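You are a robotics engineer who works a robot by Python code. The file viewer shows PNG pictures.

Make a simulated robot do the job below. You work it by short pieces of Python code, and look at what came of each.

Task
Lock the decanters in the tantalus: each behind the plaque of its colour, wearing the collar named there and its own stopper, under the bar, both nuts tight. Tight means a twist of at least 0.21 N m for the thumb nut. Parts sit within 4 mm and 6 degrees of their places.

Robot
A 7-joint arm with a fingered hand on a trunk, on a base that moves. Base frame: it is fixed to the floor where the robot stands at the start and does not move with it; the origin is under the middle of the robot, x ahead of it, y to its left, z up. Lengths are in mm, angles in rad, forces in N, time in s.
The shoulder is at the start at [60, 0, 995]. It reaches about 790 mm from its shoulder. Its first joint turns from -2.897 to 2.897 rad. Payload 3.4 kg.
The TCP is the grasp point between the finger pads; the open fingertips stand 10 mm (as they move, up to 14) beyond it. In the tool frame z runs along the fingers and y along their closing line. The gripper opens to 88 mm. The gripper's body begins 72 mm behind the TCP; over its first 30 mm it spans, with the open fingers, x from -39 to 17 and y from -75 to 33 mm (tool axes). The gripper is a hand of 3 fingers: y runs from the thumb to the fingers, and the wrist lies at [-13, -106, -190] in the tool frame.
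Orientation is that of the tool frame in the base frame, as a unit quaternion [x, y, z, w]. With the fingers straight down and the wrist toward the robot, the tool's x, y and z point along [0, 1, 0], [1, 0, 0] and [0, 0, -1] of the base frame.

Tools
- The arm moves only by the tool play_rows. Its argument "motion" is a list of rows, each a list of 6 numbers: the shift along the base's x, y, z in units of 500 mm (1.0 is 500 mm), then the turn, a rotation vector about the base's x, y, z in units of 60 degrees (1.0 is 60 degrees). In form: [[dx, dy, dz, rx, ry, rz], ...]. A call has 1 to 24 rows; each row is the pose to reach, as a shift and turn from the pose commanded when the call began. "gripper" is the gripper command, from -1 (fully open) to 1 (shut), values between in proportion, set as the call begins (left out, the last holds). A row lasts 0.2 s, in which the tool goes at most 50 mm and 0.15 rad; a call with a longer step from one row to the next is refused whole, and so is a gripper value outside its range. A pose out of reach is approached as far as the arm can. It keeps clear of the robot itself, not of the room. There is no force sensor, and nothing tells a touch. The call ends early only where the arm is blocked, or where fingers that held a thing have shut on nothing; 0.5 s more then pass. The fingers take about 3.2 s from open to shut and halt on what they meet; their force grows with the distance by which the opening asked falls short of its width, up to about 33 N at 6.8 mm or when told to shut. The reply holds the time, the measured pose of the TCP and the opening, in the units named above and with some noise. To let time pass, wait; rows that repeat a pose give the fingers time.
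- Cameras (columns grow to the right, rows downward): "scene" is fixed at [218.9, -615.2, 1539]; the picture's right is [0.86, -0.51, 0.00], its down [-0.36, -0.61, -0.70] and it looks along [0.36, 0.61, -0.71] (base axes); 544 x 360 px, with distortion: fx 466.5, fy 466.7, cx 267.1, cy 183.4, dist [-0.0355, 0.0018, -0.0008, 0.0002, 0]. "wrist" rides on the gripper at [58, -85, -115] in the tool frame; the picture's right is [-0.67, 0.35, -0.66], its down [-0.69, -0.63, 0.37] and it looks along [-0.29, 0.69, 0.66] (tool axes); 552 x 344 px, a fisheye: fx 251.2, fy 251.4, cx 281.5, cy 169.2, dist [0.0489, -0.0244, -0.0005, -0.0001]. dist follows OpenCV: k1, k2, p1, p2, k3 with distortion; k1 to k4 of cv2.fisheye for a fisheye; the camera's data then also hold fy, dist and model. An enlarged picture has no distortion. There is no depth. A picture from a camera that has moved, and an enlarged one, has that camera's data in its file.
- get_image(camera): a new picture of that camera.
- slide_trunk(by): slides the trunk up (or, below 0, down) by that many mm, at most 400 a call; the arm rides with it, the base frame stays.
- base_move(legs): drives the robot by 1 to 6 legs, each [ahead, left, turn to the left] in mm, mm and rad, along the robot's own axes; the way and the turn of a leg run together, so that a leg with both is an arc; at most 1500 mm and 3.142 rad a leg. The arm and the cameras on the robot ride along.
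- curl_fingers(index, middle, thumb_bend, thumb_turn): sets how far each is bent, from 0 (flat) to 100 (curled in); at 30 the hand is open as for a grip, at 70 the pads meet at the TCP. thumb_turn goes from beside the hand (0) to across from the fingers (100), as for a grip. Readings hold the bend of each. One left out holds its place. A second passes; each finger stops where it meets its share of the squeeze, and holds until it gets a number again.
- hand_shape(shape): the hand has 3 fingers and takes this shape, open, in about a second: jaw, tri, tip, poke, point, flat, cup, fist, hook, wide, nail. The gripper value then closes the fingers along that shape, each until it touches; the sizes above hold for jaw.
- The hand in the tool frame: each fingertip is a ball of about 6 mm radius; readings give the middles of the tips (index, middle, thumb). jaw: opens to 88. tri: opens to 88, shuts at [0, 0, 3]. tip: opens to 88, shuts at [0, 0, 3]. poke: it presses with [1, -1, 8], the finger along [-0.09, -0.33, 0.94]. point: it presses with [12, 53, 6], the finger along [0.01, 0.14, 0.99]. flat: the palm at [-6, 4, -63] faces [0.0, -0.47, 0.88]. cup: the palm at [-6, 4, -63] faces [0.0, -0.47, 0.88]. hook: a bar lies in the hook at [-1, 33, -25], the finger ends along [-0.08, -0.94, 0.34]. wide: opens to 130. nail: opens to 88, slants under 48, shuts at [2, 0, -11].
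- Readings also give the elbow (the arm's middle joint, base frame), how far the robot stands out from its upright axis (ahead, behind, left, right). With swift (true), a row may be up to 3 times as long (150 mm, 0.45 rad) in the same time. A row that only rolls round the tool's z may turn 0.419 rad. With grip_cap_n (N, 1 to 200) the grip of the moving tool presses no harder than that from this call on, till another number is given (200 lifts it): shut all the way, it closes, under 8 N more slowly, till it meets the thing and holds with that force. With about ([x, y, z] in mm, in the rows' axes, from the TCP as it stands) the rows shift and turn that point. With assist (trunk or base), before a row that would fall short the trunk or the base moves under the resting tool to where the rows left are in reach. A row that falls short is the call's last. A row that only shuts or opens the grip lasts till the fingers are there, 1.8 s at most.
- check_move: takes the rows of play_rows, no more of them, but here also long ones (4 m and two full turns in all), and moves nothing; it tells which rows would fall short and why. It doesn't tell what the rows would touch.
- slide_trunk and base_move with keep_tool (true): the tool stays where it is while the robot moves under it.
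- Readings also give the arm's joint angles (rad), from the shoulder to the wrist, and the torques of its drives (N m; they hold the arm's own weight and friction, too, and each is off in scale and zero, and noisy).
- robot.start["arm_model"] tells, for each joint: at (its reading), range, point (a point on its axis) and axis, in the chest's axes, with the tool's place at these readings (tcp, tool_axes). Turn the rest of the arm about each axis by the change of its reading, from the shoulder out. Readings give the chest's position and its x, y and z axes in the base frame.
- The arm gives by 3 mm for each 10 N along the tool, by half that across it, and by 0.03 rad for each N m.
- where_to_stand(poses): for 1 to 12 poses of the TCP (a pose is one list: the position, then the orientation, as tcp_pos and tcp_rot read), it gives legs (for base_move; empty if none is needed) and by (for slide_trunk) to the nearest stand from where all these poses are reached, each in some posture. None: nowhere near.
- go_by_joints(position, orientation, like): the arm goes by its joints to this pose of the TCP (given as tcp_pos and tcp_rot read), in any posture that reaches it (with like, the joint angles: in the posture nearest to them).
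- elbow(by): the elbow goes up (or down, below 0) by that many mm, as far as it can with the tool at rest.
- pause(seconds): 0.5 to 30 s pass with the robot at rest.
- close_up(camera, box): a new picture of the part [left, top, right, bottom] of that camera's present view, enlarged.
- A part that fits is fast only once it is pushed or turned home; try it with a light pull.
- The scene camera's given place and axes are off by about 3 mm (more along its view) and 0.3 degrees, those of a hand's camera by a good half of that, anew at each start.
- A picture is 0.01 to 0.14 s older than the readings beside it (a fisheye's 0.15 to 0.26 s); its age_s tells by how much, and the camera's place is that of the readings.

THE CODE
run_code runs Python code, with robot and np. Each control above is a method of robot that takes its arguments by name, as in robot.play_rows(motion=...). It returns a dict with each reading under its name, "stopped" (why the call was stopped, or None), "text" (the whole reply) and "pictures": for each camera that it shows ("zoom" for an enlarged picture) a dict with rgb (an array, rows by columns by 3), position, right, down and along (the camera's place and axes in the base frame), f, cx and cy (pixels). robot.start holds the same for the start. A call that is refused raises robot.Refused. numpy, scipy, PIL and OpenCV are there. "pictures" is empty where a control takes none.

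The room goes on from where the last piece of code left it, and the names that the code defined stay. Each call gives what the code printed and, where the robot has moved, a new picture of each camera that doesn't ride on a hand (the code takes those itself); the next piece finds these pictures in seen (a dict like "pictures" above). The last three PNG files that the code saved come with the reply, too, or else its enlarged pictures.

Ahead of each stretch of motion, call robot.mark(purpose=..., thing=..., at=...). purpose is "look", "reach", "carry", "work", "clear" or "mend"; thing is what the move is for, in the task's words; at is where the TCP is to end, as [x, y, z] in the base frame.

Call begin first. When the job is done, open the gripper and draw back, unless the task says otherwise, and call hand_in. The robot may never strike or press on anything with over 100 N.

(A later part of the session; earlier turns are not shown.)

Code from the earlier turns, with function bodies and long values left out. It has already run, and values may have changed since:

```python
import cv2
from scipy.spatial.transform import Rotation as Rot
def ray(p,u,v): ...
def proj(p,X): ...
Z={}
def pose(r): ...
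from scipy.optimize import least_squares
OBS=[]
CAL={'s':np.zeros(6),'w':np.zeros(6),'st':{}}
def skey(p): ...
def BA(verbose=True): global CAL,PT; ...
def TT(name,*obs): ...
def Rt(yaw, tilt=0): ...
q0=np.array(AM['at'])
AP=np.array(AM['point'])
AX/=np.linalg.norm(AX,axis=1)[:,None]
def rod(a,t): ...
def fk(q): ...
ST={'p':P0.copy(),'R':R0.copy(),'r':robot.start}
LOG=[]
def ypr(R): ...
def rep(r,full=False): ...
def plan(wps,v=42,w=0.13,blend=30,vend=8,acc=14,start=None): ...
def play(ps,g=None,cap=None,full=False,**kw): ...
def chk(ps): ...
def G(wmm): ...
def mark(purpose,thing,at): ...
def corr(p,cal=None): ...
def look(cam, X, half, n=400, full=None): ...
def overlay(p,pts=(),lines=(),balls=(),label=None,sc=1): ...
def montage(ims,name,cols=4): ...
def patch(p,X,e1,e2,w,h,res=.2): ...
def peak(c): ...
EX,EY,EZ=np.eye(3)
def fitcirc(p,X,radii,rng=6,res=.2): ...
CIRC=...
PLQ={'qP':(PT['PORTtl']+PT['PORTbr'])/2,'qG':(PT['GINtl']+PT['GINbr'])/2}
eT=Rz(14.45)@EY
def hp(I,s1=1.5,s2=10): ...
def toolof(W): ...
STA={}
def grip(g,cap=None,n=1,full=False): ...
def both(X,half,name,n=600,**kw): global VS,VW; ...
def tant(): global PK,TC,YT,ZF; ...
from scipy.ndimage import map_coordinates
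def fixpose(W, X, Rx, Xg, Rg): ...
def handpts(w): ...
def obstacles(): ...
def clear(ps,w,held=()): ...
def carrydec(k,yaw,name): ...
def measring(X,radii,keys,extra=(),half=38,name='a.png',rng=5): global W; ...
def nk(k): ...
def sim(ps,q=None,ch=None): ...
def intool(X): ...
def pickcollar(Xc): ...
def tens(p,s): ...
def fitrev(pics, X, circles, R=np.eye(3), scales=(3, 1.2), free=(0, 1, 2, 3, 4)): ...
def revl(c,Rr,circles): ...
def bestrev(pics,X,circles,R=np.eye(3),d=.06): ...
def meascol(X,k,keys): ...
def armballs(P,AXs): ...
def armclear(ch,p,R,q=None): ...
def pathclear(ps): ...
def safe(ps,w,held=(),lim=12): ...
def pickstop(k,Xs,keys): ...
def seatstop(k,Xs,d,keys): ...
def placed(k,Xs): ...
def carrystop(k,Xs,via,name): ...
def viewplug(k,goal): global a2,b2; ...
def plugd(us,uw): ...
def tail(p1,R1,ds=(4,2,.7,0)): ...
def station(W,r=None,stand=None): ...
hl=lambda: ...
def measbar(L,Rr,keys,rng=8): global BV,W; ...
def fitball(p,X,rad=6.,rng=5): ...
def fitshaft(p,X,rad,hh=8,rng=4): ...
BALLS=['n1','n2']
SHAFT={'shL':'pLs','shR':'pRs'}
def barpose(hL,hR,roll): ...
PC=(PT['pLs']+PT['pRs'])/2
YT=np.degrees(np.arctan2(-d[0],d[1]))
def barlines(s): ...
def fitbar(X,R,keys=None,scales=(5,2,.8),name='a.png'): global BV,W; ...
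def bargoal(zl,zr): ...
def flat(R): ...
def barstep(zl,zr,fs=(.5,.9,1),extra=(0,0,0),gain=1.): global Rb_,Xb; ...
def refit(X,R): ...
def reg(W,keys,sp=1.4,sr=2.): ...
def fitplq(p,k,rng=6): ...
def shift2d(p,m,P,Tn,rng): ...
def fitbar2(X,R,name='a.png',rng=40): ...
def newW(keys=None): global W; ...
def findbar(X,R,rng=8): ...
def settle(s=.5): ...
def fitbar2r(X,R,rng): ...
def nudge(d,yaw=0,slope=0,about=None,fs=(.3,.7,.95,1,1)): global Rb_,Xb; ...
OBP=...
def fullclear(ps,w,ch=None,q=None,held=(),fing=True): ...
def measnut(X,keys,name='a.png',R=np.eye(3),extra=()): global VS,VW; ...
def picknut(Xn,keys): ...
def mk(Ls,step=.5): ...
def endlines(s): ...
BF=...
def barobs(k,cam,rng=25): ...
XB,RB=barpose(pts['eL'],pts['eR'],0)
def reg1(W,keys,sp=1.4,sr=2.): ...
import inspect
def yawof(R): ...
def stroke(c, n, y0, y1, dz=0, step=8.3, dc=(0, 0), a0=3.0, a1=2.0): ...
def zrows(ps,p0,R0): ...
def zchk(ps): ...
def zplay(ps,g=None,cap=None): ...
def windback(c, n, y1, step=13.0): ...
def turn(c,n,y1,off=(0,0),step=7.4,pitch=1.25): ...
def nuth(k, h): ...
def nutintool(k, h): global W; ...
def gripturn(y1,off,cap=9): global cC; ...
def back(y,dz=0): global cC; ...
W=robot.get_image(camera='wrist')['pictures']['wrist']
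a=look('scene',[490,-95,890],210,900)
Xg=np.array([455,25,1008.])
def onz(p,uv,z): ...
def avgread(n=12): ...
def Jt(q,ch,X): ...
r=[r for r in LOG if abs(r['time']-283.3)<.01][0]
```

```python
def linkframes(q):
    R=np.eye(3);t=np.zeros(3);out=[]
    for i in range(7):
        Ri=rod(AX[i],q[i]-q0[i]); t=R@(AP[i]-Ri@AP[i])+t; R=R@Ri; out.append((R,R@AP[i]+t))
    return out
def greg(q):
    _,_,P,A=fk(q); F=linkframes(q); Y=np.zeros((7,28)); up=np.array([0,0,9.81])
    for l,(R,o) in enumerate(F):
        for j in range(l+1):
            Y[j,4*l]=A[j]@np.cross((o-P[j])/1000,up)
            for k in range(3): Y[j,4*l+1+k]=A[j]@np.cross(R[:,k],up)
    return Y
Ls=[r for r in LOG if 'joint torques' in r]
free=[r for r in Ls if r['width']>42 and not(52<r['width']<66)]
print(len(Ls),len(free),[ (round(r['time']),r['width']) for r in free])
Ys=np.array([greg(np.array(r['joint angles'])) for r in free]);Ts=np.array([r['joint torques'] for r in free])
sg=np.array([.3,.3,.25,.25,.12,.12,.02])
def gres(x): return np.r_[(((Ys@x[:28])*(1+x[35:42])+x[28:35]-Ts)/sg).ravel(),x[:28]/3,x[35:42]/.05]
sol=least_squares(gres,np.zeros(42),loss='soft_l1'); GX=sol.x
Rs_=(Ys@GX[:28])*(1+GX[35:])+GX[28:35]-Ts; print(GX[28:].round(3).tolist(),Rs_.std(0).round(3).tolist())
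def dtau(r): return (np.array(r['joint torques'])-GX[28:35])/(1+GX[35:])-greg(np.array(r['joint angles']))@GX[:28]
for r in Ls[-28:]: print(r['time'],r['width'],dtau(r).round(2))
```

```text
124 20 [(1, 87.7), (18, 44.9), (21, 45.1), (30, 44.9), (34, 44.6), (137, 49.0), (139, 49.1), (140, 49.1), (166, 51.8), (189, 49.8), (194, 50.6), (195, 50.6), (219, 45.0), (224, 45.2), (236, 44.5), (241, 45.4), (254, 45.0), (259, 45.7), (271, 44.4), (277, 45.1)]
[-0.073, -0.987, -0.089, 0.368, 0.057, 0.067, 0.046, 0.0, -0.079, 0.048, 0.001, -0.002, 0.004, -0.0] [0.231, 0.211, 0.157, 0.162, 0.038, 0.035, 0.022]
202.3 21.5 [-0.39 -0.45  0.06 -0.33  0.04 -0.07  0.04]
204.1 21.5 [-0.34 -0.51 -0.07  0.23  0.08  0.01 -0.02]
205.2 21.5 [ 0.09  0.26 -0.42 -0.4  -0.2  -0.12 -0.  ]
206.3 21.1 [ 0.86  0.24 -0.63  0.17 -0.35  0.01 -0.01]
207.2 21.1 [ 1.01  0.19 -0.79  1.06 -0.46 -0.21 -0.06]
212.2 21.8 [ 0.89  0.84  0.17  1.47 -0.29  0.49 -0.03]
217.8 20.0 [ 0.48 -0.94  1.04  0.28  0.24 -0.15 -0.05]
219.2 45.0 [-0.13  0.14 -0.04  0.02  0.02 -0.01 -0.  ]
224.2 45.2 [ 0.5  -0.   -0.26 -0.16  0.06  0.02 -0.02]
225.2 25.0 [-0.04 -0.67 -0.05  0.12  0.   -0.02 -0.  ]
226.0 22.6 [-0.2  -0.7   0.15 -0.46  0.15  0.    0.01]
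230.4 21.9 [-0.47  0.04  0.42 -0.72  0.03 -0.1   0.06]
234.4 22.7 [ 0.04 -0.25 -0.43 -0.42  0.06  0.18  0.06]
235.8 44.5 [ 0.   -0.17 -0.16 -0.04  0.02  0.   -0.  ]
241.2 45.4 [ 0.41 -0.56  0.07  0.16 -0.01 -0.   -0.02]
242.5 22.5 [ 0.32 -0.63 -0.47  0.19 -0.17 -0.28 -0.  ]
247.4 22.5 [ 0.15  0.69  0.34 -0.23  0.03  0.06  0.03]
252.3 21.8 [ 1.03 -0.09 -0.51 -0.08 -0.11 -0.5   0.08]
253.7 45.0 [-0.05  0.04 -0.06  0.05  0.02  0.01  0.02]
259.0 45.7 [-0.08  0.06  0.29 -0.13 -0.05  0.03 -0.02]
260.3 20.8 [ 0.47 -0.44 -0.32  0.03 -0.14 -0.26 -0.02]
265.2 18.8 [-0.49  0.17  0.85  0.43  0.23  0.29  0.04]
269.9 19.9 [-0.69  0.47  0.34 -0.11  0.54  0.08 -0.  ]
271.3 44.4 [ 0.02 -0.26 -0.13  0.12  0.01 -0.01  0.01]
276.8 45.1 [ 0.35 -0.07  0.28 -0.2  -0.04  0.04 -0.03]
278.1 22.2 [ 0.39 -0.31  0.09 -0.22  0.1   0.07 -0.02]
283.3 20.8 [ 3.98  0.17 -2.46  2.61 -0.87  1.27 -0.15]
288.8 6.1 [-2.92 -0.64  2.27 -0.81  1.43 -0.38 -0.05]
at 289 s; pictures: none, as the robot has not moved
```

```python
SG=np.array([.3,.35,.25,.25,.05,.05,.022])
def wrench(r,X=None,pr=(15,15,15,.15,.15,.6),base=0):
    X=np.array(r['tcp_pos'])-[0,0,3] if X is None else X
    q=np.array(r['joint angles']); ch=np.array(r['tcp_pos'])-fk(q)[0]
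    J=Jt(q,ch,X)/SG[:,None]; C=np.linalg.inv(J.T@J+np.diag(1/np.array(pr)**2)); w=C@J.T@((dtau(r)-base)/SG)
    return w,np.sqrt(np.diag(C)),np.linalg.norm(J@w-(dtau(r)-base)/SG)
for r in Ls[-24:]:
    w,s,e=wrench(r); print(r['time'],r['width'],round(yawof(pose(r)[1])),w.round(2),'sMz',s[5].round(2),'res',e.round(1))
# tantalus pose from the scene camera
OLD={k:np.array(v) for k,v in PT.items()}; OLD.update(XB=XB.copy(),RB=RB.copy(),PC=PC.copy(),YT=YT,eT=eT.copy())
def Tn_(x):
    R=Rot.from_rotvec(np.radians(x[3:6])).as_matrix(); c=np.r_[OLD['PC'][:2],780.3]
    return (lambda X:(np.array(X)-c)@R.T+c+x[:3]),R
PLQT={}
for k in ('qP','qS','qG'):
    o=[o for o in OBS if o[0]==k][0]; oo,d=ray(corr(o[1]),o[2],o[3]); X=oo+d*((OLD[k]-oo)@d); PLQT[k]=hp(patch(Z['t'],X,OLD['eT'],EZ,56.1,20.1))
print({k:(len(v[0]),v[1]) for k,v in BF.items()},CIRC,SHAFT)
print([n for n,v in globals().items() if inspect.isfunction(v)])
```

```text
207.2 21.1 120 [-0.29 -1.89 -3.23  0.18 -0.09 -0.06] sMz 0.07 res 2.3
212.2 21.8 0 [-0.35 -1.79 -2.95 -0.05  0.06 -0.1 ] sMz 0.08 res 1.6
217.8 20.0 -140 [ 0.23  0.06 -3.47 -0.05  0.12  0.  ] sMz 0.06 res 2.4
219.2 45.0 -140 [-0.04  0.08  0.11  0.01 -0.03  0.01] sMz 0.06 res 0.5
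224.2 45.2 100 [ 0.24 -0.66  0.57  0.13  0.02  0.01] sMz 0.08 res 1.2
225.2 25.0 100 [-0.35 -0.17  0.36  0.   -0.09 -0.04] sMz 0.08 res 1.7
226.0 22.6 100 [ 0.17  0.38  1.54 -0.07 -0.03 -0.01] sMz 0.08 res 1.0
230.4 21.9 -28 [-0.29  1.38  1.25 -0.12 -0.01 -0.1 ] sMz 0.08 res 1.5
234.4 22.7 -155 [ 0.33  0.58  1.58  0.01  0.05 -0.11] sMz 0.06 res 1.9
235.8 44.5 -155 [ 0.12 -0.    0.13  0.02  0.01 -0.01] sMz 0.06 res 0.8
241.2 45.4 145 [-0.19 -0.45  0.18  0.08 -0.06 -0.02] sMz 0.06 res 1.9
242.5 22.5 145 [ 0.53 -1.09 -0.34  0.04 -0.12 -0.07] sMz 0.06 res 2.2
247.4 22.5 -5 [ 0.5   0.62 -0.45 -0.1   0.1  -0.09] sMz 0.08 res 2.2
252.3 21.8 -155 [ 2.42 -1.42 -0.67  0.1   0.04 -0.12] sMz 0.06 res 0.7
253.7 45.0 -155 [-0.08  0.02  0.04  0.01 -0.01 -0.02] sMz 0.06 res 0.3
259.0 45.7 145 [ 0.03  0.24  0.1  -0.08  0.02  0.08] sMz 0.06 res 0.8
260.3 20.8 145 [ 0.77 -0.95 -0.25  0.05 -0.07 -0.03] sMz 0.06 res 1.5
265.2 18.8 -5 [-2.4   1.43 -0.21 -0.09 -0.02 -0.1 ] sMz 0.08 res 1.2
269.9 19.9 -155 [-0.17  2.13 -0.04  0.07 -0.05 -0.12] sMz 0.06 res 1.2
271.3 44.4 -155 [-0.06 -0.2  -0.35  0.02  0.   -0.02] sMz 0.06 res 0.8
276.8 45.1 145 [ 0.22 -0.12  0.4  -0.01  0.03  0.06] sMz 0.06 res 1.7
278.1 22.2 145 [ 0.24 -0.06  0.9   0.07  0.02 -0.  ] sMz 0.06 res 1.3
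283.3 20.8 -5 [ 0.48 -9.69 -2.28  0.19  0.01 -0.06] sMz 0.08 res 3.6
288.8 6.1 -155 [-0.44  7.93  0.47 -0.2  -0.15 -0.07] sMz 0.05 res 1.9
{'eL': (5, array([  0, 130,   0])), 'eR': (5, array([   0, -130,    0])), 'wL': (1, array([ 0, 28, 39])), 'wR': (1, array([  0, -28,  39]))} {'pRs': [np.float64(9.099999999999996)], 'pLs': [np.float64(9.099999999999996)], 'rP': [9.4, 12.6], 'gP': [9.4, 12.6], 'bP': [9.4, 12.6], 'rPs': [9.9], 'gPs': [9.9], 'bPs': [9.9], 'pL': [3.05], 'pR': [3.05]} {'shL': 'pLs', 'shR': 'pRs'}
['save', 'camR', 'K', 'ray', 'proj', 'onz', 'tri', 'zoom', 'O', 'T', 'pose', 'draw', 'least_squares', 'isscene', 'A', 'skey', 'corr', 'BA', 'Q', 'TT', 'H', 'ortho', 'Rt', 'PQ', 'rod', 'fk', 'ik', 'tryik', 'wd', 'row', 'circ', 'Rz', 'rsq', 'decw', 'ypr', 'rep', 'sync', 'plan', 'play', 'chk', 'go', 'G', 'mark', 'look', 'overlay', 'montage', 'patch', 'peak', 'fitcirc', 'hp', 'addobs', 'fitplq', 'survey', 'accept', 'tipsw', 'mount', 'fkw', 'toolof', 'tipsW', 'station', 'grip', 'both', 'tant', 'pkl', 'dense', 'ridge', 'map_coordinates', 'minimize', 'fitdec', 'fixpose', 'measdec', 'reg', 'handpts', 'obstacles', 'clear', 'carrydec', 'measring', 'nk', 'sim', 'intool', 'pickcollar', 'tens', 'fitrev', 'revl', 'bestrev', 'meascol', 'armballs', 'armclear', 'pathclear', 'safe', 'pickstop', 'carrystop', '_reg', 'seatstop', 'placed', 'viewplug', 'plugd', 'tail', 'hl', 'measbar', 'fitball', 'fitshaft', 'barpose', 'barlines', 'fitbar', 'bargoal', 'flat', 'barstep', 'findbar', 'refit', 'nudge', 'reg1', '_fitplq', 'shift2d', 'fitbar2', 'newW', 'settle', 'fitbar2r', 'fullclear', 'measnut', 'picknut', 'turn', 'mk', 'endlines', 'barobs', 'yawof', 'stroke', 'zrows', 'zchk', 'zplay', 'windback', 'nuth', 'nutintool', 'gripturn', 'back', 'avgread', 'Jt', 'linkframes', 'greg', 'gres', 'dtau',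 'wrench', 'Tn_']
at 289 s; pictures: none, as the robot has not moved
```

```python
TKEYS=['GINbr','GINtl','PORTbr','PORTtl','baseFL','baseFR','frBL','pL','pR','pRs','pLs','qP','qG','qS','rP','gP','bP','rPs','gPs','bPs']
def setT(x):
    global XB,RB,PC,YT,eT,TX
    f,R=Tn_(np.array(x,float)); TX=np.array(x,float)
    for k in TKEYS: PT[k]=f(OLD[k])
    XB=f(OLD['XB']);RB=R@OLD['RB'];PC=f(OLD['PC']);YT=OLD['YT']+x[5];eT=R@OLD['eT']
def _fitplq(p,k,rng=6):
    X=PT[k]; I=hp(patch(p,X,eT,EZ,56.1+2*rng,20.1+2*rng))
    dx,dy,s=peak(cv2.matchTemplate(I,PLQT[k],cv2.TM_CCOEFF_NORMED)); return X+.2*(dx*eT+dy*EZ),s
def fitT(keys=('qP','qS','qG','eL','eR','pR'),dof=(0,1,5),apply=True):
    ob=[]
    for k in keys:
        if k in BF:
            o=barobs(k,'scene')
            if o[2]>20: ob.append((k,corr(o[0]),OLD['XB']+OLD['RB']@BF[k][1],o[1],o[2]))
        else:
            p=look('scene',PT[k],42 if k in PLQ else 22,400); X,s=fitplq(p,k) if k in PLQ else fitcirc(p,PT[k],CIRC[k],3)
            if s>(.7 if k in PLQ else 2): ob.append((k,corr(p),OLD[k],proj(corr(p),X)[0],s))
    def full(v): x=np.zeros(6); x[list(dof)]=v; return x
    def res(v):
        f,_=Tn_(full(v)); return np.concatenate([(proj(p,f(X))[0]-uv)*np.linalg.norm(X-p['position'])/p['f'] for k,p,X,uv,s in ob])
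    s=least_squares(res,TX[list(dof)],loss='soft_l1',f_scale=.3); x=full(s.x)
    print('T',x.round(2),[(o[0],round(float(o[4]),1),r.round(2).tolist()) for o,r in zip(ob,s.fun.reshape(-1,2))])
    if apply: setT(x)
    return x
setT([-3.2,15.5,0,0,0,9.5]); fitT(); fitT(); fitT(dof=(0,1,2,3,4,5),apply=False); print(PT['pL'],PT['pR'],YT)
print(len(OBP),OBP[:3])
```

```text
T [-2.96 14.59  0.    0.    0.    9.24] [('qP', 0.9, [0.07, -0.13]), ('qS', 0.9, [-0.1, -0.11]), ('qG', 1.0, [-0.17, 0.06]), ('eL', 26.7, [-0.1, 0.07]), ('eR', 55.8, [0.36, -0.17]), ('pR', 2.7, [0.07, 0.24])]
T [-2.98 14.39  0.    0.    0.    9.16] [('qP', 1.0, [0.17, -0.05]), ('qS', 1.0, [-0.08, 0.06]), ('qG', 1.0, [-0.19, 0.23]), ('eL', 27.4, [0.01, 0.04]), ('eR', 55.9, [0.44, 0.05]), ('pR', 3.1, [-0.25, -1.56])]
T [-2.83 14.68 -0.16  0.09 -0.05  9.2 ] [('qP', 1.0, [0.17, -0.12]), ('qS', 0.9, [-0.03, -0.06]), ('qG', 1.0, [-0.16, 0.18]), ('eL', 27.0, [-0.09, 0.12]), ('eR', 56.0, [0.5, 0.27]), ('pR', 3.3, [-0.18, -1.35])]
[ 450.13   42.01 1005.34] [ 554.82 -196.06 1005.35] 23.738201430780045
41 [(array([ 512.5 , -118.51, 1035.34]), 8), (array([ 508.98, -104.96, 1035.34]), 8), (array([ 505.45,  -91.41, 1035.34]), 8)]
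at 289 s; pictures: 1990_zoom.png, 1991_zoom.png, 1992_zoom.png
```

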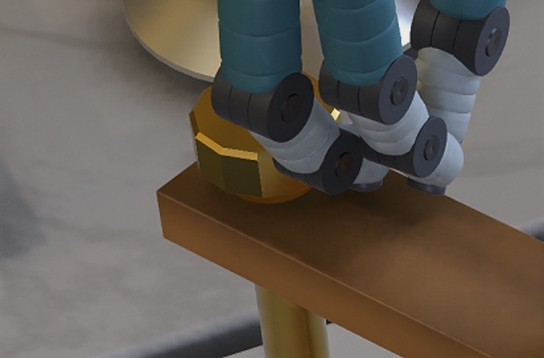

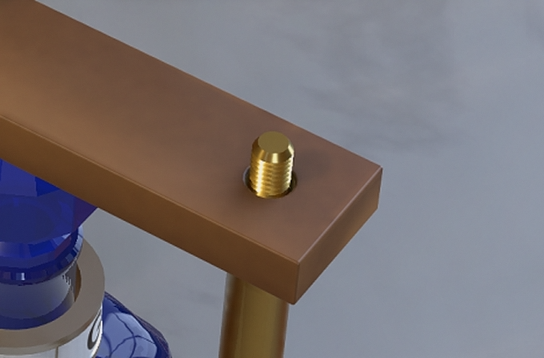

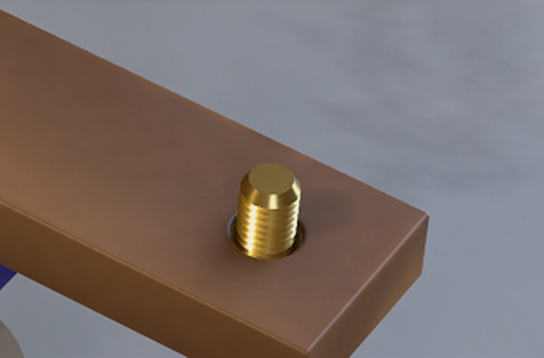

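```python
setT([-2.95,14.6,0,0,0,9.22]); OBP0=list(OBP)
def updOB():
    global OBP
    f,_=Tn_(TX); OBP=[(f(o[0]),o[1]) for o in OBP0]+[(PT['pL']+[0,0,13.5],6),(PT['pL']+[0,0,0],15)]
updOB(); tant()
print(ST['p'],ypr(ST['R']))
p1=ST['p']+[3,-5,36]; 
psA=plan([(p1,Rt(-148))],v=14,acc=5,vend=8)
for yy in (5,-25,-45):
    p2=np.r_[PT['pL'][:2]+[1,-.5],1046]
    psB=plan([(p2,Rt(yy))],v=20,w=.145,acc=7,vend=3,start=psA[-1])
    psC=plan([(p2-[0,0,34],Rt(yy))],v=20,acc=10,start=psB[-1])+stroke(p2-[0,0,34],np.zeros(2),yy,yy-35)
    print(yy,len(psA),len(psB),zchk(psA+psB+psC)); print(sim(psA+psB+psC)[::5].round(2))
print(fullclear(psA,6).T)
```

```text
23.800701112854078 [502.5  -76.81 829.2 ] {'r': array([472.61,  -9.03, 829.2 ]), 'g': array([502.5 , -76.81, 829.2 ]), 'b': array([ 532.4 , -144.59,  829.2 ])}
[ 476.8   23.6 1009.2] [-154.83    0.93    1.04]
5 5 21 every row is in reach
[[  -0.78    0.41   -0.49    1.57    0.07    1.83    2.95    0.    271.28    1.18 1280.97]
 [  -1.15    0.53   -1.02    1.51    0.14    1.93    2.61    0.    251.94   43.06 1270.03]
 [  -1.58    0.41   -1.23    1.72   -0.14    1.66    2.18    0.    196.78   35.   1288.75]
 [  -1.95   -0.22   -1.15    2.02   -0.79    1.54    2.14    0.    210.65 -108.   1311.88]
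 [  -1.66   -0.58   -0.77    2.29   -1.07    1.32    1.68    0.    200.62 -198.73 1286.27]
 [  -1.57   -0.8    -0.74    2.4    -1.11    1.11    1.19    0.    188.37 -249.11 1254.26]
 [  -1.49   -0.65   -0.72    2.47   -1.12    1.      1.39    0.    176.9  -218.56 1277.46]
 [  -1.44   -0.38   -0.62    2.34   -0.95    1.16    1.79    0.    176.15 -151.56 1307.13]]
-25 5 18 every row is in reach
[[  -0.78    0.41   -0.49    1.57    0.07    1.83    2.95    0.    271.28    1.18 1280.97]
 [  -1.15    0.53   -1.02    1.51    0.14    1.93    2.61    0.    251.96   43.1  1270.  ]
 [  -1.58    0.42   -1.23    1.71   -0.12    1.68    2.19    0.    197.4    37.87 1287.23]
 [  -2.04   -0.2    -1.23    2.     -0.76    1.57    2.18    0.    213.2  -102.49 1311.96]
 [  -1.69   -0.52   -0.78    2.26   -1.03    1.37    1.78    0.    202.48 -184.24 1292.86]
 [  -1.58   -0.47   -0.74    2.37   -1.04    1.18    1.76    0.    189.16 -175.29 1298.25]
 [  -1.5    -0.17   -0.7     2.18   -0.77    1.32    2.05    0.    186.63  -98.96 1315.77]]
-45 5 15 every row is in reach
[[  -0.78    0.41   -0.49    1.57    0.07    1.83    2.95    0.    271.28    1.18 1280.97]
 [  -1.16    0.53   -1.02    1.51    0.14    1.93    2.61    0.    251.74   43.04 1270.13]
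 [  -1.6     0.41   -1.23    1.72   -0.14    1.67    2.19    0.    194.65   34.44 1289.29]
 [  -1.96   -0.22   -1.13    2.03   -0.77    1.56    2.16    0.    210.63 -107.32 1311.96]
 [  -1.68   -0.34   -0.81    2.19   -0.9     1.4     1.97    0.    197.51 -141.88 1307.89]
 [  -1.57   -0.12   -0.78    2.14   -0.72    1.36    2.1     0.    189.88  -86.98 1316.09]]
[[103. 109. 118. 126. 131.]
 [ -1.   3.  10.  18.  22.]]
at 289 s; pictures: scene
```

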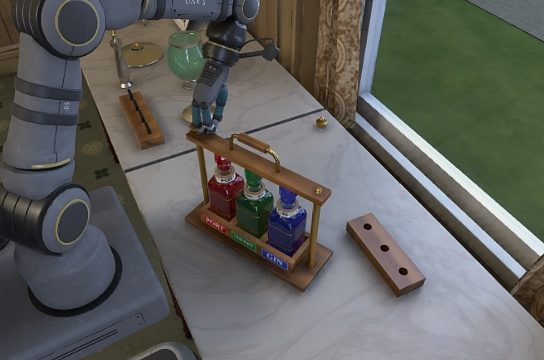

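```python
p2=np.r_[PT['pL'][:2]+[1,-.5],1046]
psB=plan([(p2,Rt(-25))],v=20,w=.145,acc=7,vend=2,start=psA[-1])
mark('mend','thumb nut',p2)
play(psA); play(psB+[psB[-1]],g=G(46),cap=20); ST['yaw']=-25
fitT(keys=('qP','qS','qG','eL','eR'),apply=False); hN=nuth('pL',13.3)
Xn=measnut(PT['pL']+[0,0,hN],['eL','wL','eR','shL','shR']); print(Xn-PT['pL'],wrench(ST['r'])[0].round(2))
```

```text
t 290.4 p [ 477.3   22.3 1044.7] err [-2.5  3.7 -0.5] ypr [-148.25   -0.22   -0.4 ] w 0.0 stop None q [-0.658, 0.368, -0.33, 1.497, -0.026, 1.929, 2.894] chest [106.5, -77.5, 1055.9]
t 294.6 p [ 448.7   45.  1048.2] err [-2.33  3.33  2.2 ] ypr [-25.16  -0.36  -0.5 ] w 44.9 stop None q [-0.871, -0.37, -0.131, 2.288, -0.749, 1.082, 1.497] chest [106.1, -77.7, 1055.9]
T [-3.06 14.56  0.    0.    0.    9.31] [('qP', 1.0, [-0.03, 0.01]), ('qS', 1.0, [-0.15, 0.02]), ('qG', 1.0, [-0.15, 0.06]), ('eL', 30.3, [0.06, -0.06]), ('eR', 55.0, [0.41, -0.12])]
nut pL [[-0.16, 0.06, 13.98, 49.88], [-0.16, 0.06, 13.99, 49.81]]
reg ['eL', 'shL'] [-2.67 -0.91 -0.76] [ 0.72 -0.49 -0.67] 13.8 tool-cmd [-4.85  3.25  0.77]
ball [ 448.11   40.84 1020.02] [1.3, 1.3] [52, 45] in tool [-2.74  3.33 26.78]
[-1.91 -1.33 14.69] [ 0.03  0.15 -0.77 -0.03 -0.06 -0.03]
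at 295 s; pictures: scene, a.png
```

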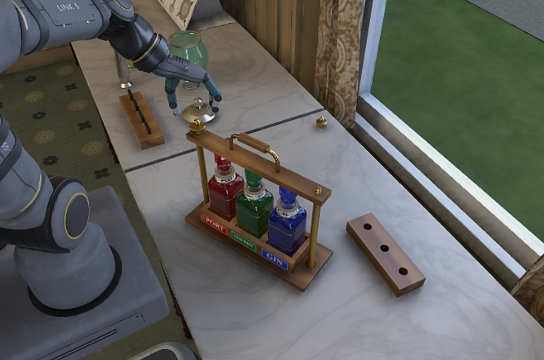

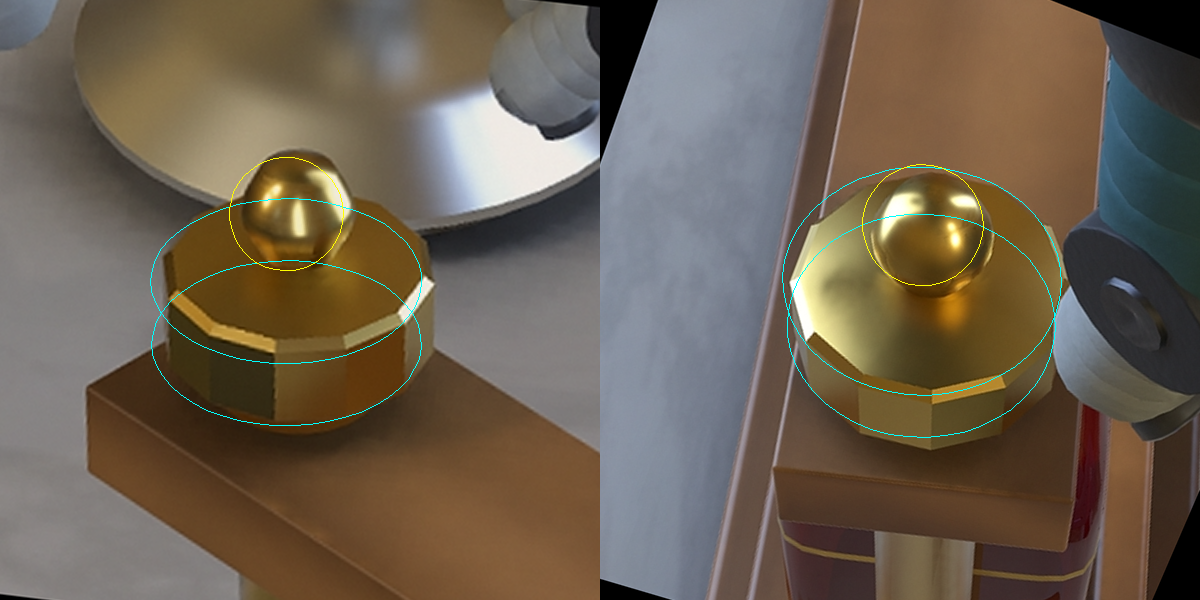

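```python
def phase(p,X):
    # angle (deg, mod 30) of the nut's corners in the base frame; X = ball centre as this picture shows it
    Y,s=fitball(p,X,5.95,4); q=corr(p); I=cv2.GaussianBlur(np.asarray(p['rgb']).astype(np.float32),(0,0),1.2)
    gx=np.sqrt(np.sqrt((cv2.Sobel(I,-1,1,0)**2).sum(2))); v=q['position']-Y; az=np.degrees(np.arctan2(v[1],v[0]))
    ph=np.arange(0,30,.1); sc=[]
    for f in ph:
        a=f+30*np.arange(12); d=(a-az+180)%360-180; a=np.radians(a[np.abs(d)<45]); 
        P=np.array([Y+[14.5*np.cos(t),14.5*np.sin(t),-z] for t in a for z in np.linspace(10.5,15.5,8)])
        sc.append(map_coordinates(gx,proj(q,P).T[::-1],order=1).mean())
    sc=np.array(sc); return round(float(ph[sc.argmax()]),1),round(float(sc.max()/np.median(sc)),1)
def nutphase(k,h,n=2):
    X=PT[k]+[0,0,h]; o=[phase(look('scene',X-[0,0,12],32,600),X) for i in range(n)]; print('phase',o); return o[0][0]
setT([-3.08,14.63,0,0,0,9.27]); updOB(); hN=nuth('pL',13.9); ph=nutphase('pL',hN,3); print(phase(VW,PT['pL']+[0,0,hN]))
t_,p=nutintool('pL',hN); print(toolof(W)[0],ypr(toolof(W)[1]),ST['r']['tcp_pos'])
print(BALLS); PT['nL']=PT['pL']+[0,0,hN]
BALLS=list(BALLS)+['nL']
reg(W,['nL','eL','wL','eR','qP'],sp=2,sr=3); print(toolof(W)[0],ypr(toolof(W)[1]),intool(PT['nL']))
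overlay(W,sc=2,pts=[PT[k] for k in ('nL','pR','qP','baseFL')]).save('a.png')
```

```text
nut pL [[0.04, -0.01, 14.07, 51.55], [0.04, -0.01, 14.08, 51.45]]
phase [(0.5, 4.1), (0.5, 4.1), (0.5, 4.2)]
(0.0, 4.9)
in tool [-3.6   2.74 28.2 ] 44 by readings [-2.72  2.22 28.19]
[ 448.86   45.77 1047.57] [-25.08  -0.33  -0.34] [448.7, 45.0, 1048.2]
['n2']
reg ['nL', 'eL'] [-2.81 -0.5   0.09] [-0.3   1.72 -0.58] 14.7 tool-cmd [-5.22  3.54  1.59]
[ 445.8    45.21 1047.59] [-25.11  -0.25  -0.4 ] [-0.88  4.79 28.21]
at 295 s; pictures: a.png
```

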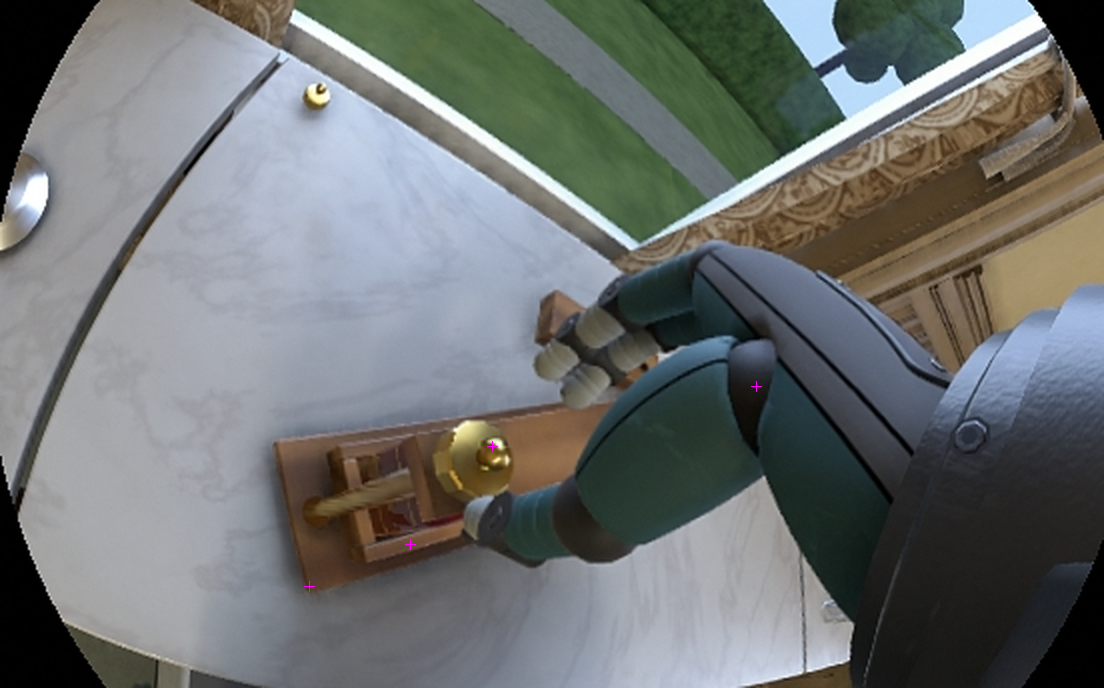

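```python
reg(W,['nL'],sp=1.4,sr=2); pa,Ra=toolof(W); print(pa,intool(PT['nL']))
ST['p']=pa-np.array([-.8,0,-1.]); ST['R']=pose(ST['r'])[1]
nT=np.array([-1.0,-.6]); Rg=Rt(-14); pg=PT['nL']-Rg@np.r_[nT,-9.5]+[.8,0,1.]
ps=plan([(pg,Rg)],v=14,w=.07,acc=6,vend=1.5); ps+= [ps[-1]]; t=chk(ps); print(t); assert 'short' not in t
mark('mend','thumb nut',pg); play(ps); ST['yaw']=-14
t_,p=nutintool('pL',hN); r0=ST['r']; print(dtau(r0).round(2),r0['fingertips'])
W=both(PT['pL']+[0,0,2],32,'a.png',balls=[(PT['nL'],5.95)])
```

```text
reg ['nL'] [ 0.08  0.63 -0.39] [0.23 0.01 0.07] 0.1 tool-cmd [-2.08  4.77  1.15]
[ 448.94   46.43 1047.15] [-3.36  2.43 27.78]
every row is in reach
t 296.4 p [ 450.2   42.7 1009.6] err [-1.22 -0.27 -1.31] ypr [-13.81  -0.02  -0.16] w 44.9 stop None q [-0.904, -0.408, -0.225, 2.436, -0.826, 0.855, 1.401] chest [106.0, -77.8, 1056.1]
in tool [-1.    0.92 -9.69] 42 by readings [-0.58 -0.85 -9.7 ]
[-0.07  0.54 -0.01 -0.05 -0.01  0.04 -0.01] [[5.5, 28.7, 3.3], [-8.8, 28.9, 4.2], [-0.9, -29.4, 3.3]]
at 296 s; pictures: scene, a.png
```

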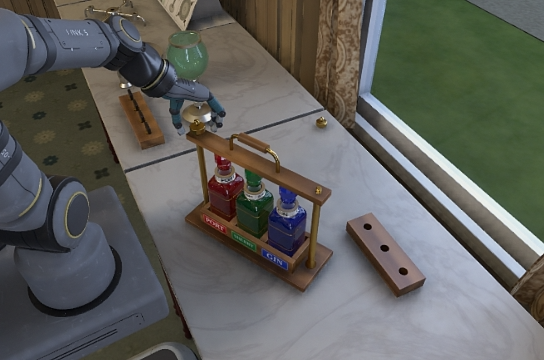

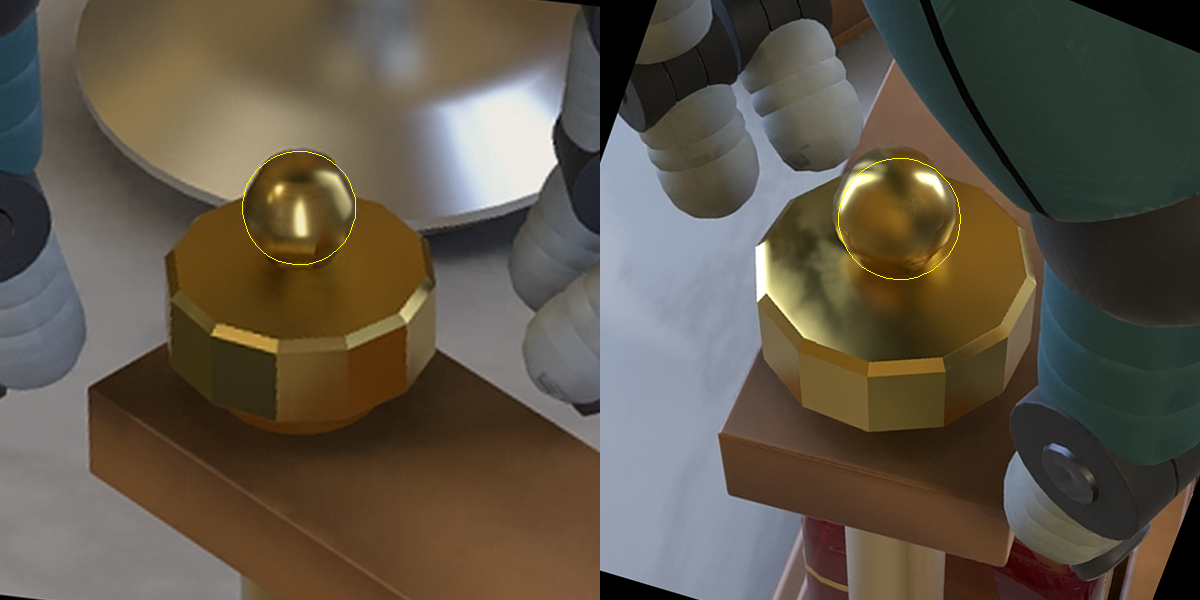

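```python
def status(k,h,base=0,pic='a.png'):
    global W
    r=ST['r']; w,s,e=wrench(r,PT[k]+[0,0,1.5],pr=(15,15,15,.07,.07,.6),base=base)
    print('dtau',(dtau(r)-base).round(2),'F',w[:3].round(1),'M',w[3:].round(2),'+-',s[5].round(2),'res',e.round(1),r['fingertips'],r['bend'])
    nuth(k,h); ph=nutphase(k,h)
    if pic: W=both(PT[k]+[0,0,2],32,pic,balls=[(PT[k]+[0,0,h],5.95)])
    return ph,w
def twist(d,dc=(0,0),cap=None):
    c=ST['p']+ST['R']@np.r_[nT,0]; y0=ST['yaw']; ps=stroke(c,nT,y0,y0-d,0,step=3,dc=dc,a0=1.5,a1=.6)
    mark('work','thumb nut',ps[-1][0]); zplay(ps,cap=cap); ST['yaw']=y0-d
mark('work','thumb nut',ST['p']); grip(1,cap=24); r1=ST['r']; ph,w=status('pL',hN,pic='b.png')
if np.linalg.norm(w[:2])<4 and ST['r']['width']>14:
    twist(6); status('pL',hN)
```

```text
t 298.0 p [ 450.2   43.  1009.3] err [-1.22  0.03 -1.61] ypr [-13.81  -0.02  -0.16] w 20.6 stop None q [-0.904, -0.405, -0.225, 2.436, -0.826, 0.853, 1.403] chest [106.0, -77.6, 1056.1]
dtau [ 0.46  0.2  -0.6  -0.39 -0.17  0.19 -0.04] F [ 0.7 -1.3  0.5] M [0.01 0.04 0.02] +- 0.05 res 1.8 [[5.1, 15.8, 2.7], [-10.4, 14.3, 3.4], [-0.7, -17.0, 2.5]] [61.0, 62.0, 60.0, 100.0]
nut pL [[0.06, -0.02, 14.04, 48.77], [0.06, -0.02, 14.03, 48.65]]
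phase [(0.5, 3.7), (0.5, 3.7)]
t 299.2 p [ 451.1   43.7 1008.2] err [-0.4   0.82 -2.71] ypr [-19.63   0.19   0.13] w 18.6 stop None q [-0.888, -0.365, -0.192, 2.407, -0.812, 0.908, 1.499] chest [106.1, -77.2, 1056.1]
[[4.5, 15.9, 2.5], [-10.4, 14.3, 3.4], [-2.5, -18.2, 2.5]] [1.28, -1.53, -0.99, -3.65, -0.37, 0.58, 0.05]
dtau [ 1.35  0.85 -1.39  0.54 -0.12  0.59 -0.02] F [ 1.1 -3.1 -1.8] M [ 0.03  0.05 -0.07] +- 0.05 res 2.5 [[4.5, 15.9, 2.5], [-10.4, 14.3, 3.4], [-2.5, -18.2, 2.5]] [62.0, 62.0, 60.0, 100.0]
nut pL [[0.05, -0.02, 14.0, 47.82], [0.05, -0.02, 14.0, 47.73]]
phase [(0.1, 3.7), (0.1, 3.6)]
at 299 s; pictures: scene, b.png, a.png
```

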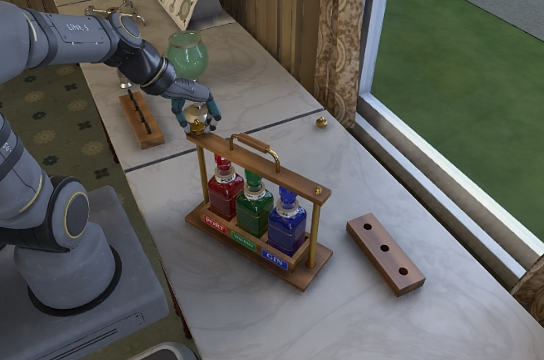

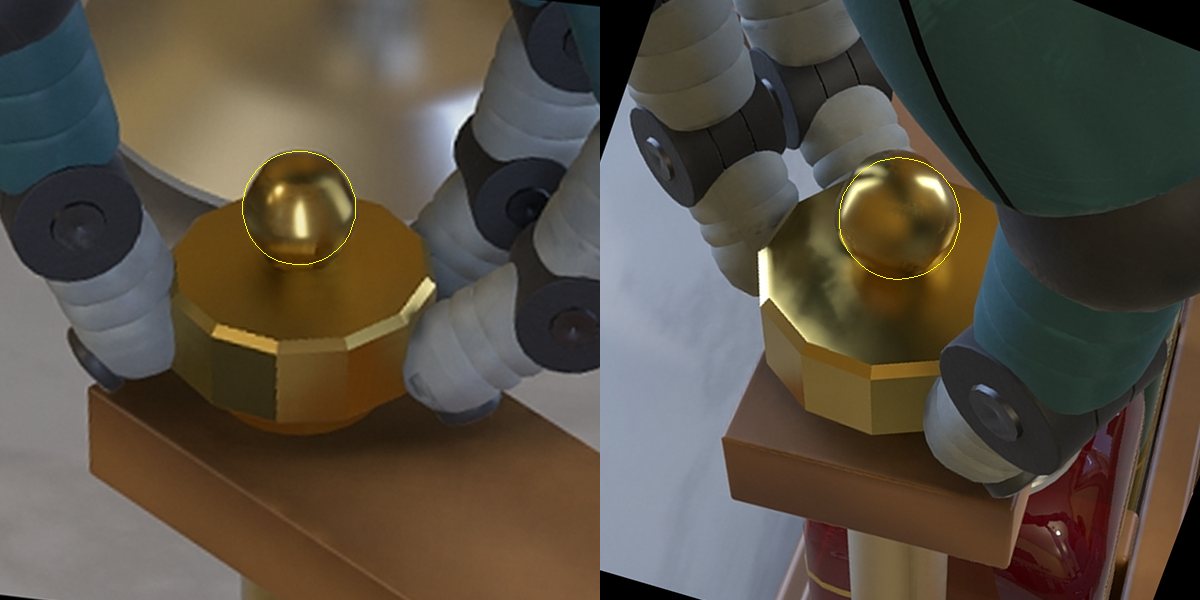

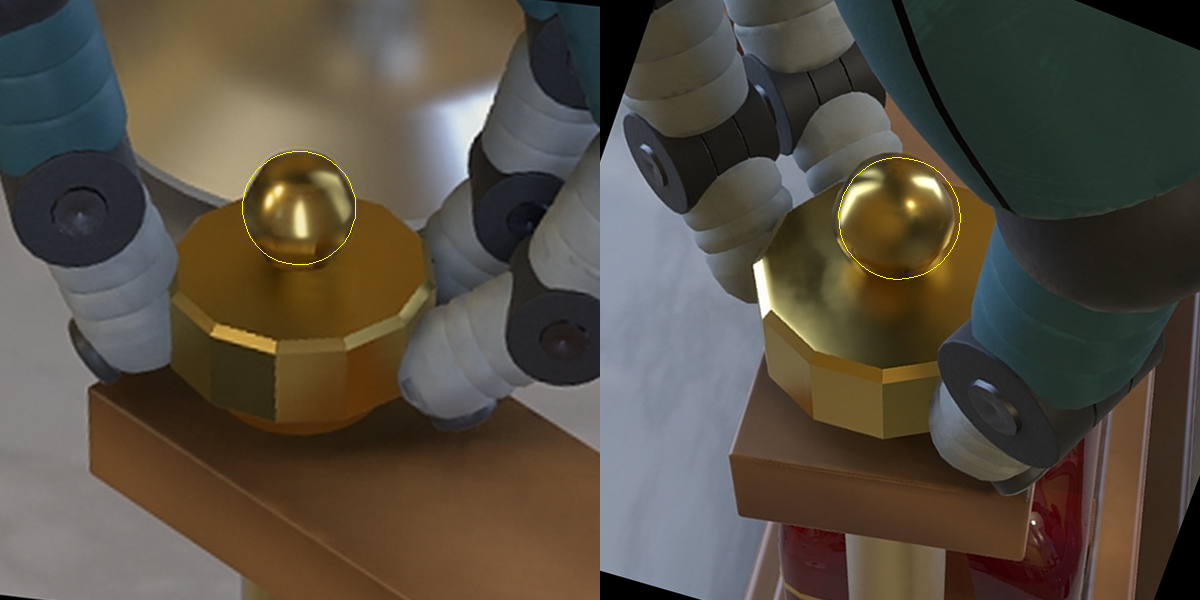

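```python
mark('work','thumb nut',ST['p'])
r=robot.curl_fingers(index=70,middle=70,thumb_bend=70,thumb_turn=92); rep(r); status('pL',hN)
```

```text
t 300.6 p [ 453.5   40.9 1010.3] err [ 2.   -1.98 -0.61] ypr [-19.95  -0.09  -0.07] w 16.2 stop None q [-0.887, -0.367, -0.192, 2.402, -0.813, 0.915, 1.499] chest [106.3, -77.7, 1056.1]
dtau [-0.39  2.27 -0.06  2.51  0.74  0.48 -0.08] F [-2.8 -0.4 -5.6] M [-0.04  0.   -0.06] +- 0.04 res 2.2 [[6.7, 16.2, 3.7], [-10.3, 13.0, 6.9], [11.4, -14.1, 5.6]] [60.0, 60.0, 71.0, 94.0]
nut pL [[0.05, -0.02, 14.04, 48.71], [0.05, -0.02, 14.04, 48.67]]
phase [(0.1, 3.9), (0.1, 3.9)]
at 301 s; pictures: scene, a.png
```

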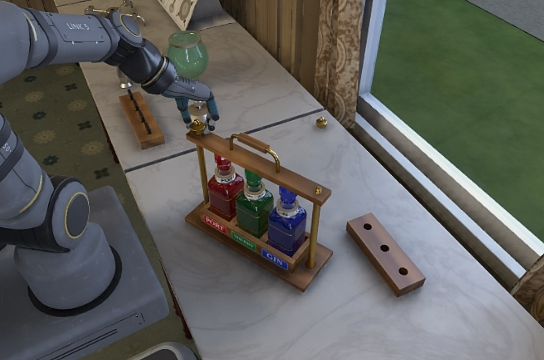

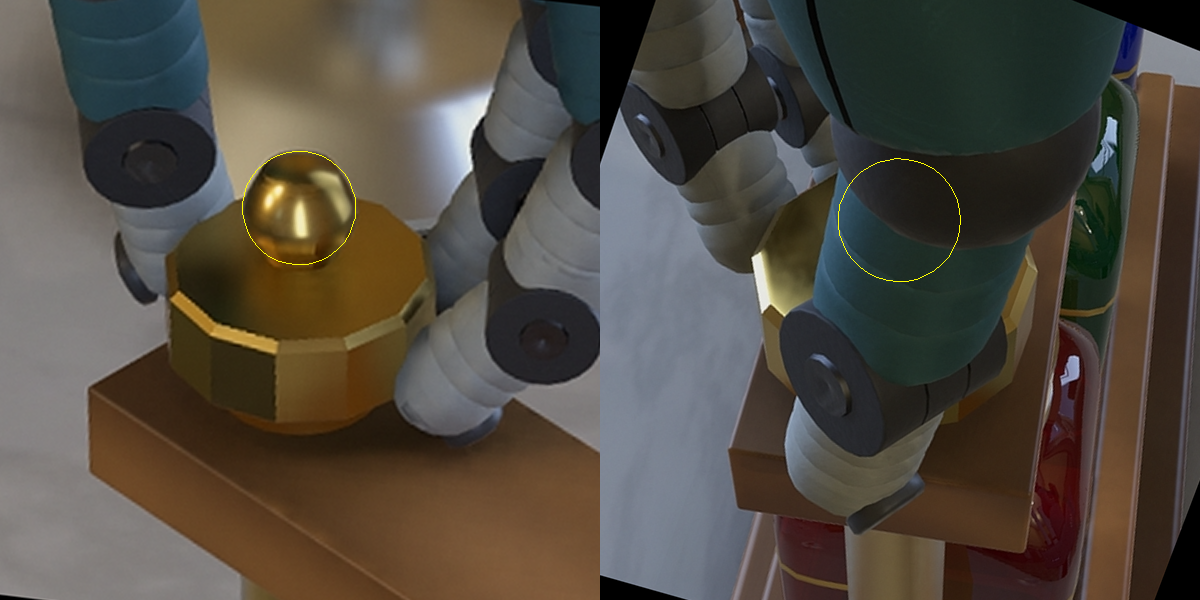

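```python
mark('work','thumb nut',ST['p'])
grip(G(40)); print(ST['r']['fingertips'],ST['r']['bend'],ST['r']['shape'])
nT=np.array([0.3,-.6]); Rg=Rt(-12); pg=PT['nL']-Rg@np.r_[nT,-9.0]+[.6,0.2,1.]
play(plan([(pg,Rg)],v=14,w=.07,acc=6,vend=1.5)); ST['yaw']=-12
t_,p=nutintool('pL',hN); print(ST['r']['fingertips'],dtau(ST['r']).round(2)); nutphase('pL',hN)
assert abs(t_[0]-.3)<1.5 and abs(t_[1])<2.2
grip(1,cap=200); status('pL',hN)
```

```text
t 302.3 p [ 450.7   40.7 1010. ] err [-0.8  -2.18 -0.91] ypr [-19.95   0.25   0.04] w 41.2 stop None q [-0.887, -0.368, -0.194, 2.407, -0.81, 0.911, 1.499] chest [106.0, -77.8, 1056.1]
[[4.9, 25.7, 3.2], [-9.0, 26.8, 2.9], [0.1, -27.1, 2.9]] [51.0, 51.0, 52.0, 100.0] jaw
t 303.8 p [ 450.9   40.7 1011.2] err [-0.02 -1.23 -0.21] ypr [-12.09   0.09   0.07] w 41.1 stop None q [-0.895, -0.428, -0.234, 2.445, -0.819, 0.834, 1.354] chest [106.0, -77.8, 1056.1]
in tool [ 0.2   0.16 -8.59] 46 by readings [ 1.94 -1.53 -8.58]
[[4.9, 25.7, 3.2], [-9.0, 26.8, 2.9], [0.1, -27.1, 2.9]] [-0.26  0.22 -0.11  0.2   0.01  0.04 -0.03]
phase [(0.2, 4.0), (0.2, 4.1)]
t 305.6 p [ 449.9   40.9 1011.3] err [-1.02 -1.03 -0.11] ypr [-12.09   0.09   0.07] w 17.7 stop None q [-0.895, -0.428, -0.232, 2.447, -0.819, 0.836, 1.358] chest [105.2, -78.6, 1054.7]
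dtau [ 0.27  0.65 -0.09 -0.05 -0.13  0.04  0.01] F [ 1.3 -0.3 -0.9] M [-0.03  0.   -0.02] +- 0.05 res 1.5 [[7.9, 14.8, 3.6], [-9.6, 13.6, 3.3], [-1.2, -17.1, 2.2]] [61.0, 63.0, 60.0, 100.0]
nut pL [[0.05, -0.02, 14.01, 48.31], [0.05, -0.02, 14.04, 48.32]]
phase [(0.3, 3.7), (0.4, 3.7)]
at 306 s; pictures: scene, a.png
```

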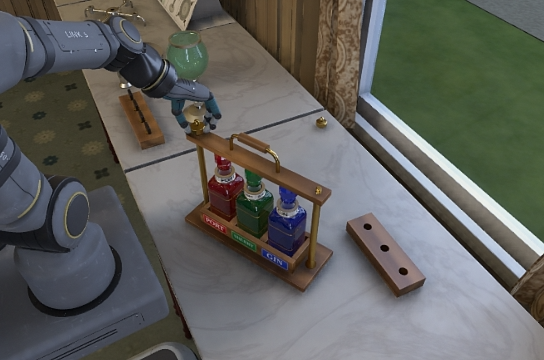

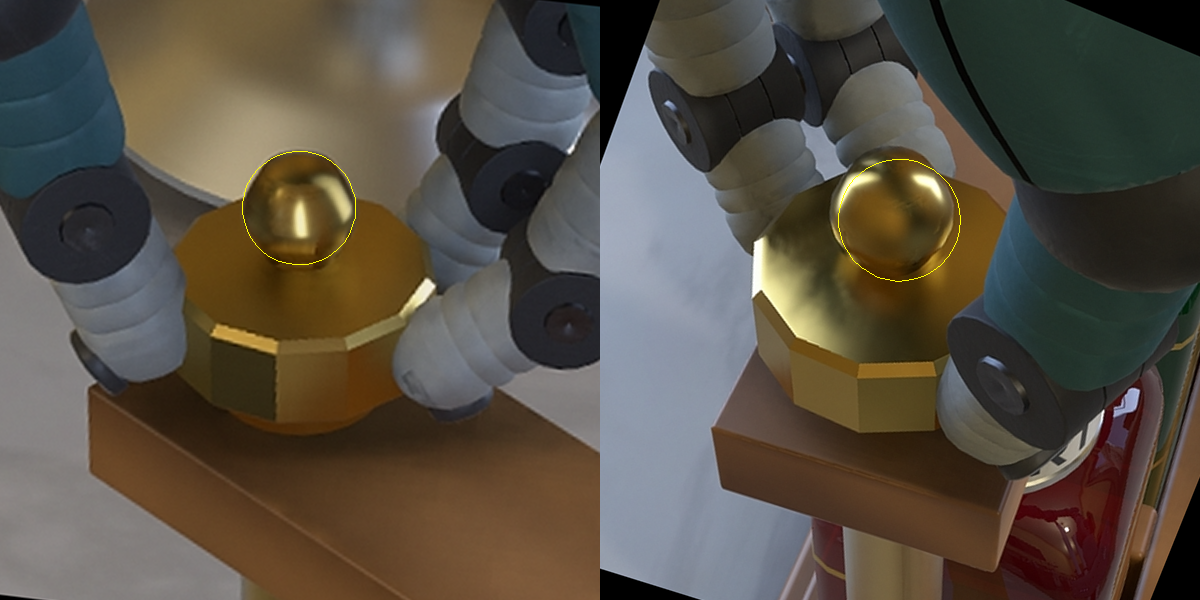

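```python
twist(10,dc=ST['R'][:2,0]*1.2); ph,w=status('pL',hN)
```

```text
t 306.9 p [ 451.2   43.7 1010.1] err [ 0.12  0.68 -1.31] ypr [-21.6    0.22   0.29] w 15.6 stop None q [-0.869, -0.36, -0.168, 2.398, -0.801, 0.927, 1.527] chest [105.4, -78.1, 1054.7]
[[6.9, 15.3, 2.5], [-10.6, 14.7, 2.9], [-4.3, -17.7, 1.6]] [1.63, -1.55, -0.3, -3.78, -0.37, 0.54, 0.1]
dtau [ 1.7   0.89 -0.68  0.42 -0.11  0.55  0.03] F [ 0.9 -2.6 -1.3] M [ 0.    0.03 -0.12] +- 0.04 res 3.3 [[6.9, 15.3, 2.5], [-10.6, 14.7, 2.9], [-4.3, -17.7, 1.6]] [62.0, 62.0, 60.0, 100.0]
nut pL [[0.05, -0.02, 14.02, 48.69], [0.05, -0.02, 14.03, 48.96]]
phase [(0.1, 2.8), (0.1, 2.8)]
at 307 s; pictures: scene, a.png
```

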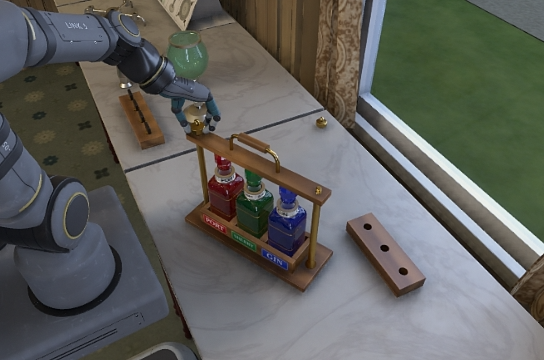

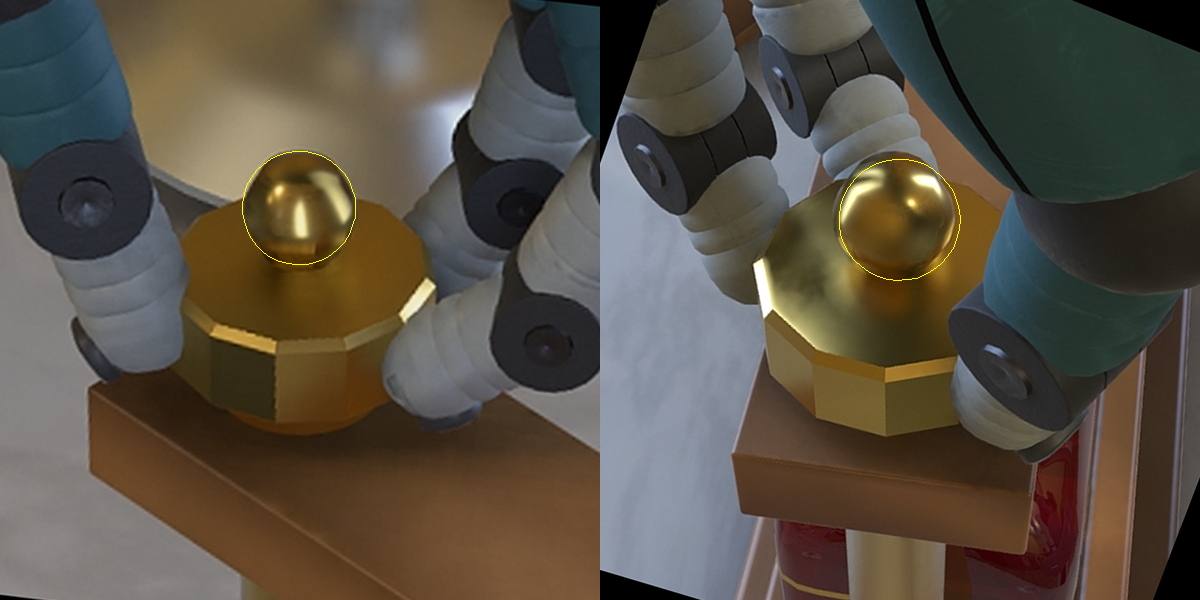

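```python
twist(10,dc=ST['R'][:2,0]*1.0); ph,w=status('pL',hN)
```

```text
t 308.3 p [ 450.6   43.6 1010.1] err [-0.77 -0.28 -1.31] ypr [-31.59  -0.28   0.5 ] w 15.6 stop None q [-0.85, -0.286, -0.115, 2.344, -0.785, 1.026, 1.693] chest [105.5, -78.5, 1054.7]
[[5.6, 14.0, 2.3], [-7.9, 15.6, 2.9], [-4.5, -17.8, 2.0]] [0.37, -1.97, -0.17, -3.37, 0.02, 0.4, 0.24]
dtau [ 0.44  0.94 -0.39  0.75  0.31  0.35  0.17] F [-0.5 -0.7 -2. ] M [-0.01  0.01 -0.27] +- 0.05 res 1.2 [[5.6, 14.0, 2.3], [-7.9, 15.6, 2.9], [-4.5, -17.8, 2.0]] [63.0, 61.0, 60.0, 100.0]
nut pL [[0.02, -0.01, 14.02, 45.8], [0.01, -0.0, 14.02, 46.01]]
phase [(25.4, 3.8), (25.4, 3.8)]
at 308 s; pictures: scene, a.png
```

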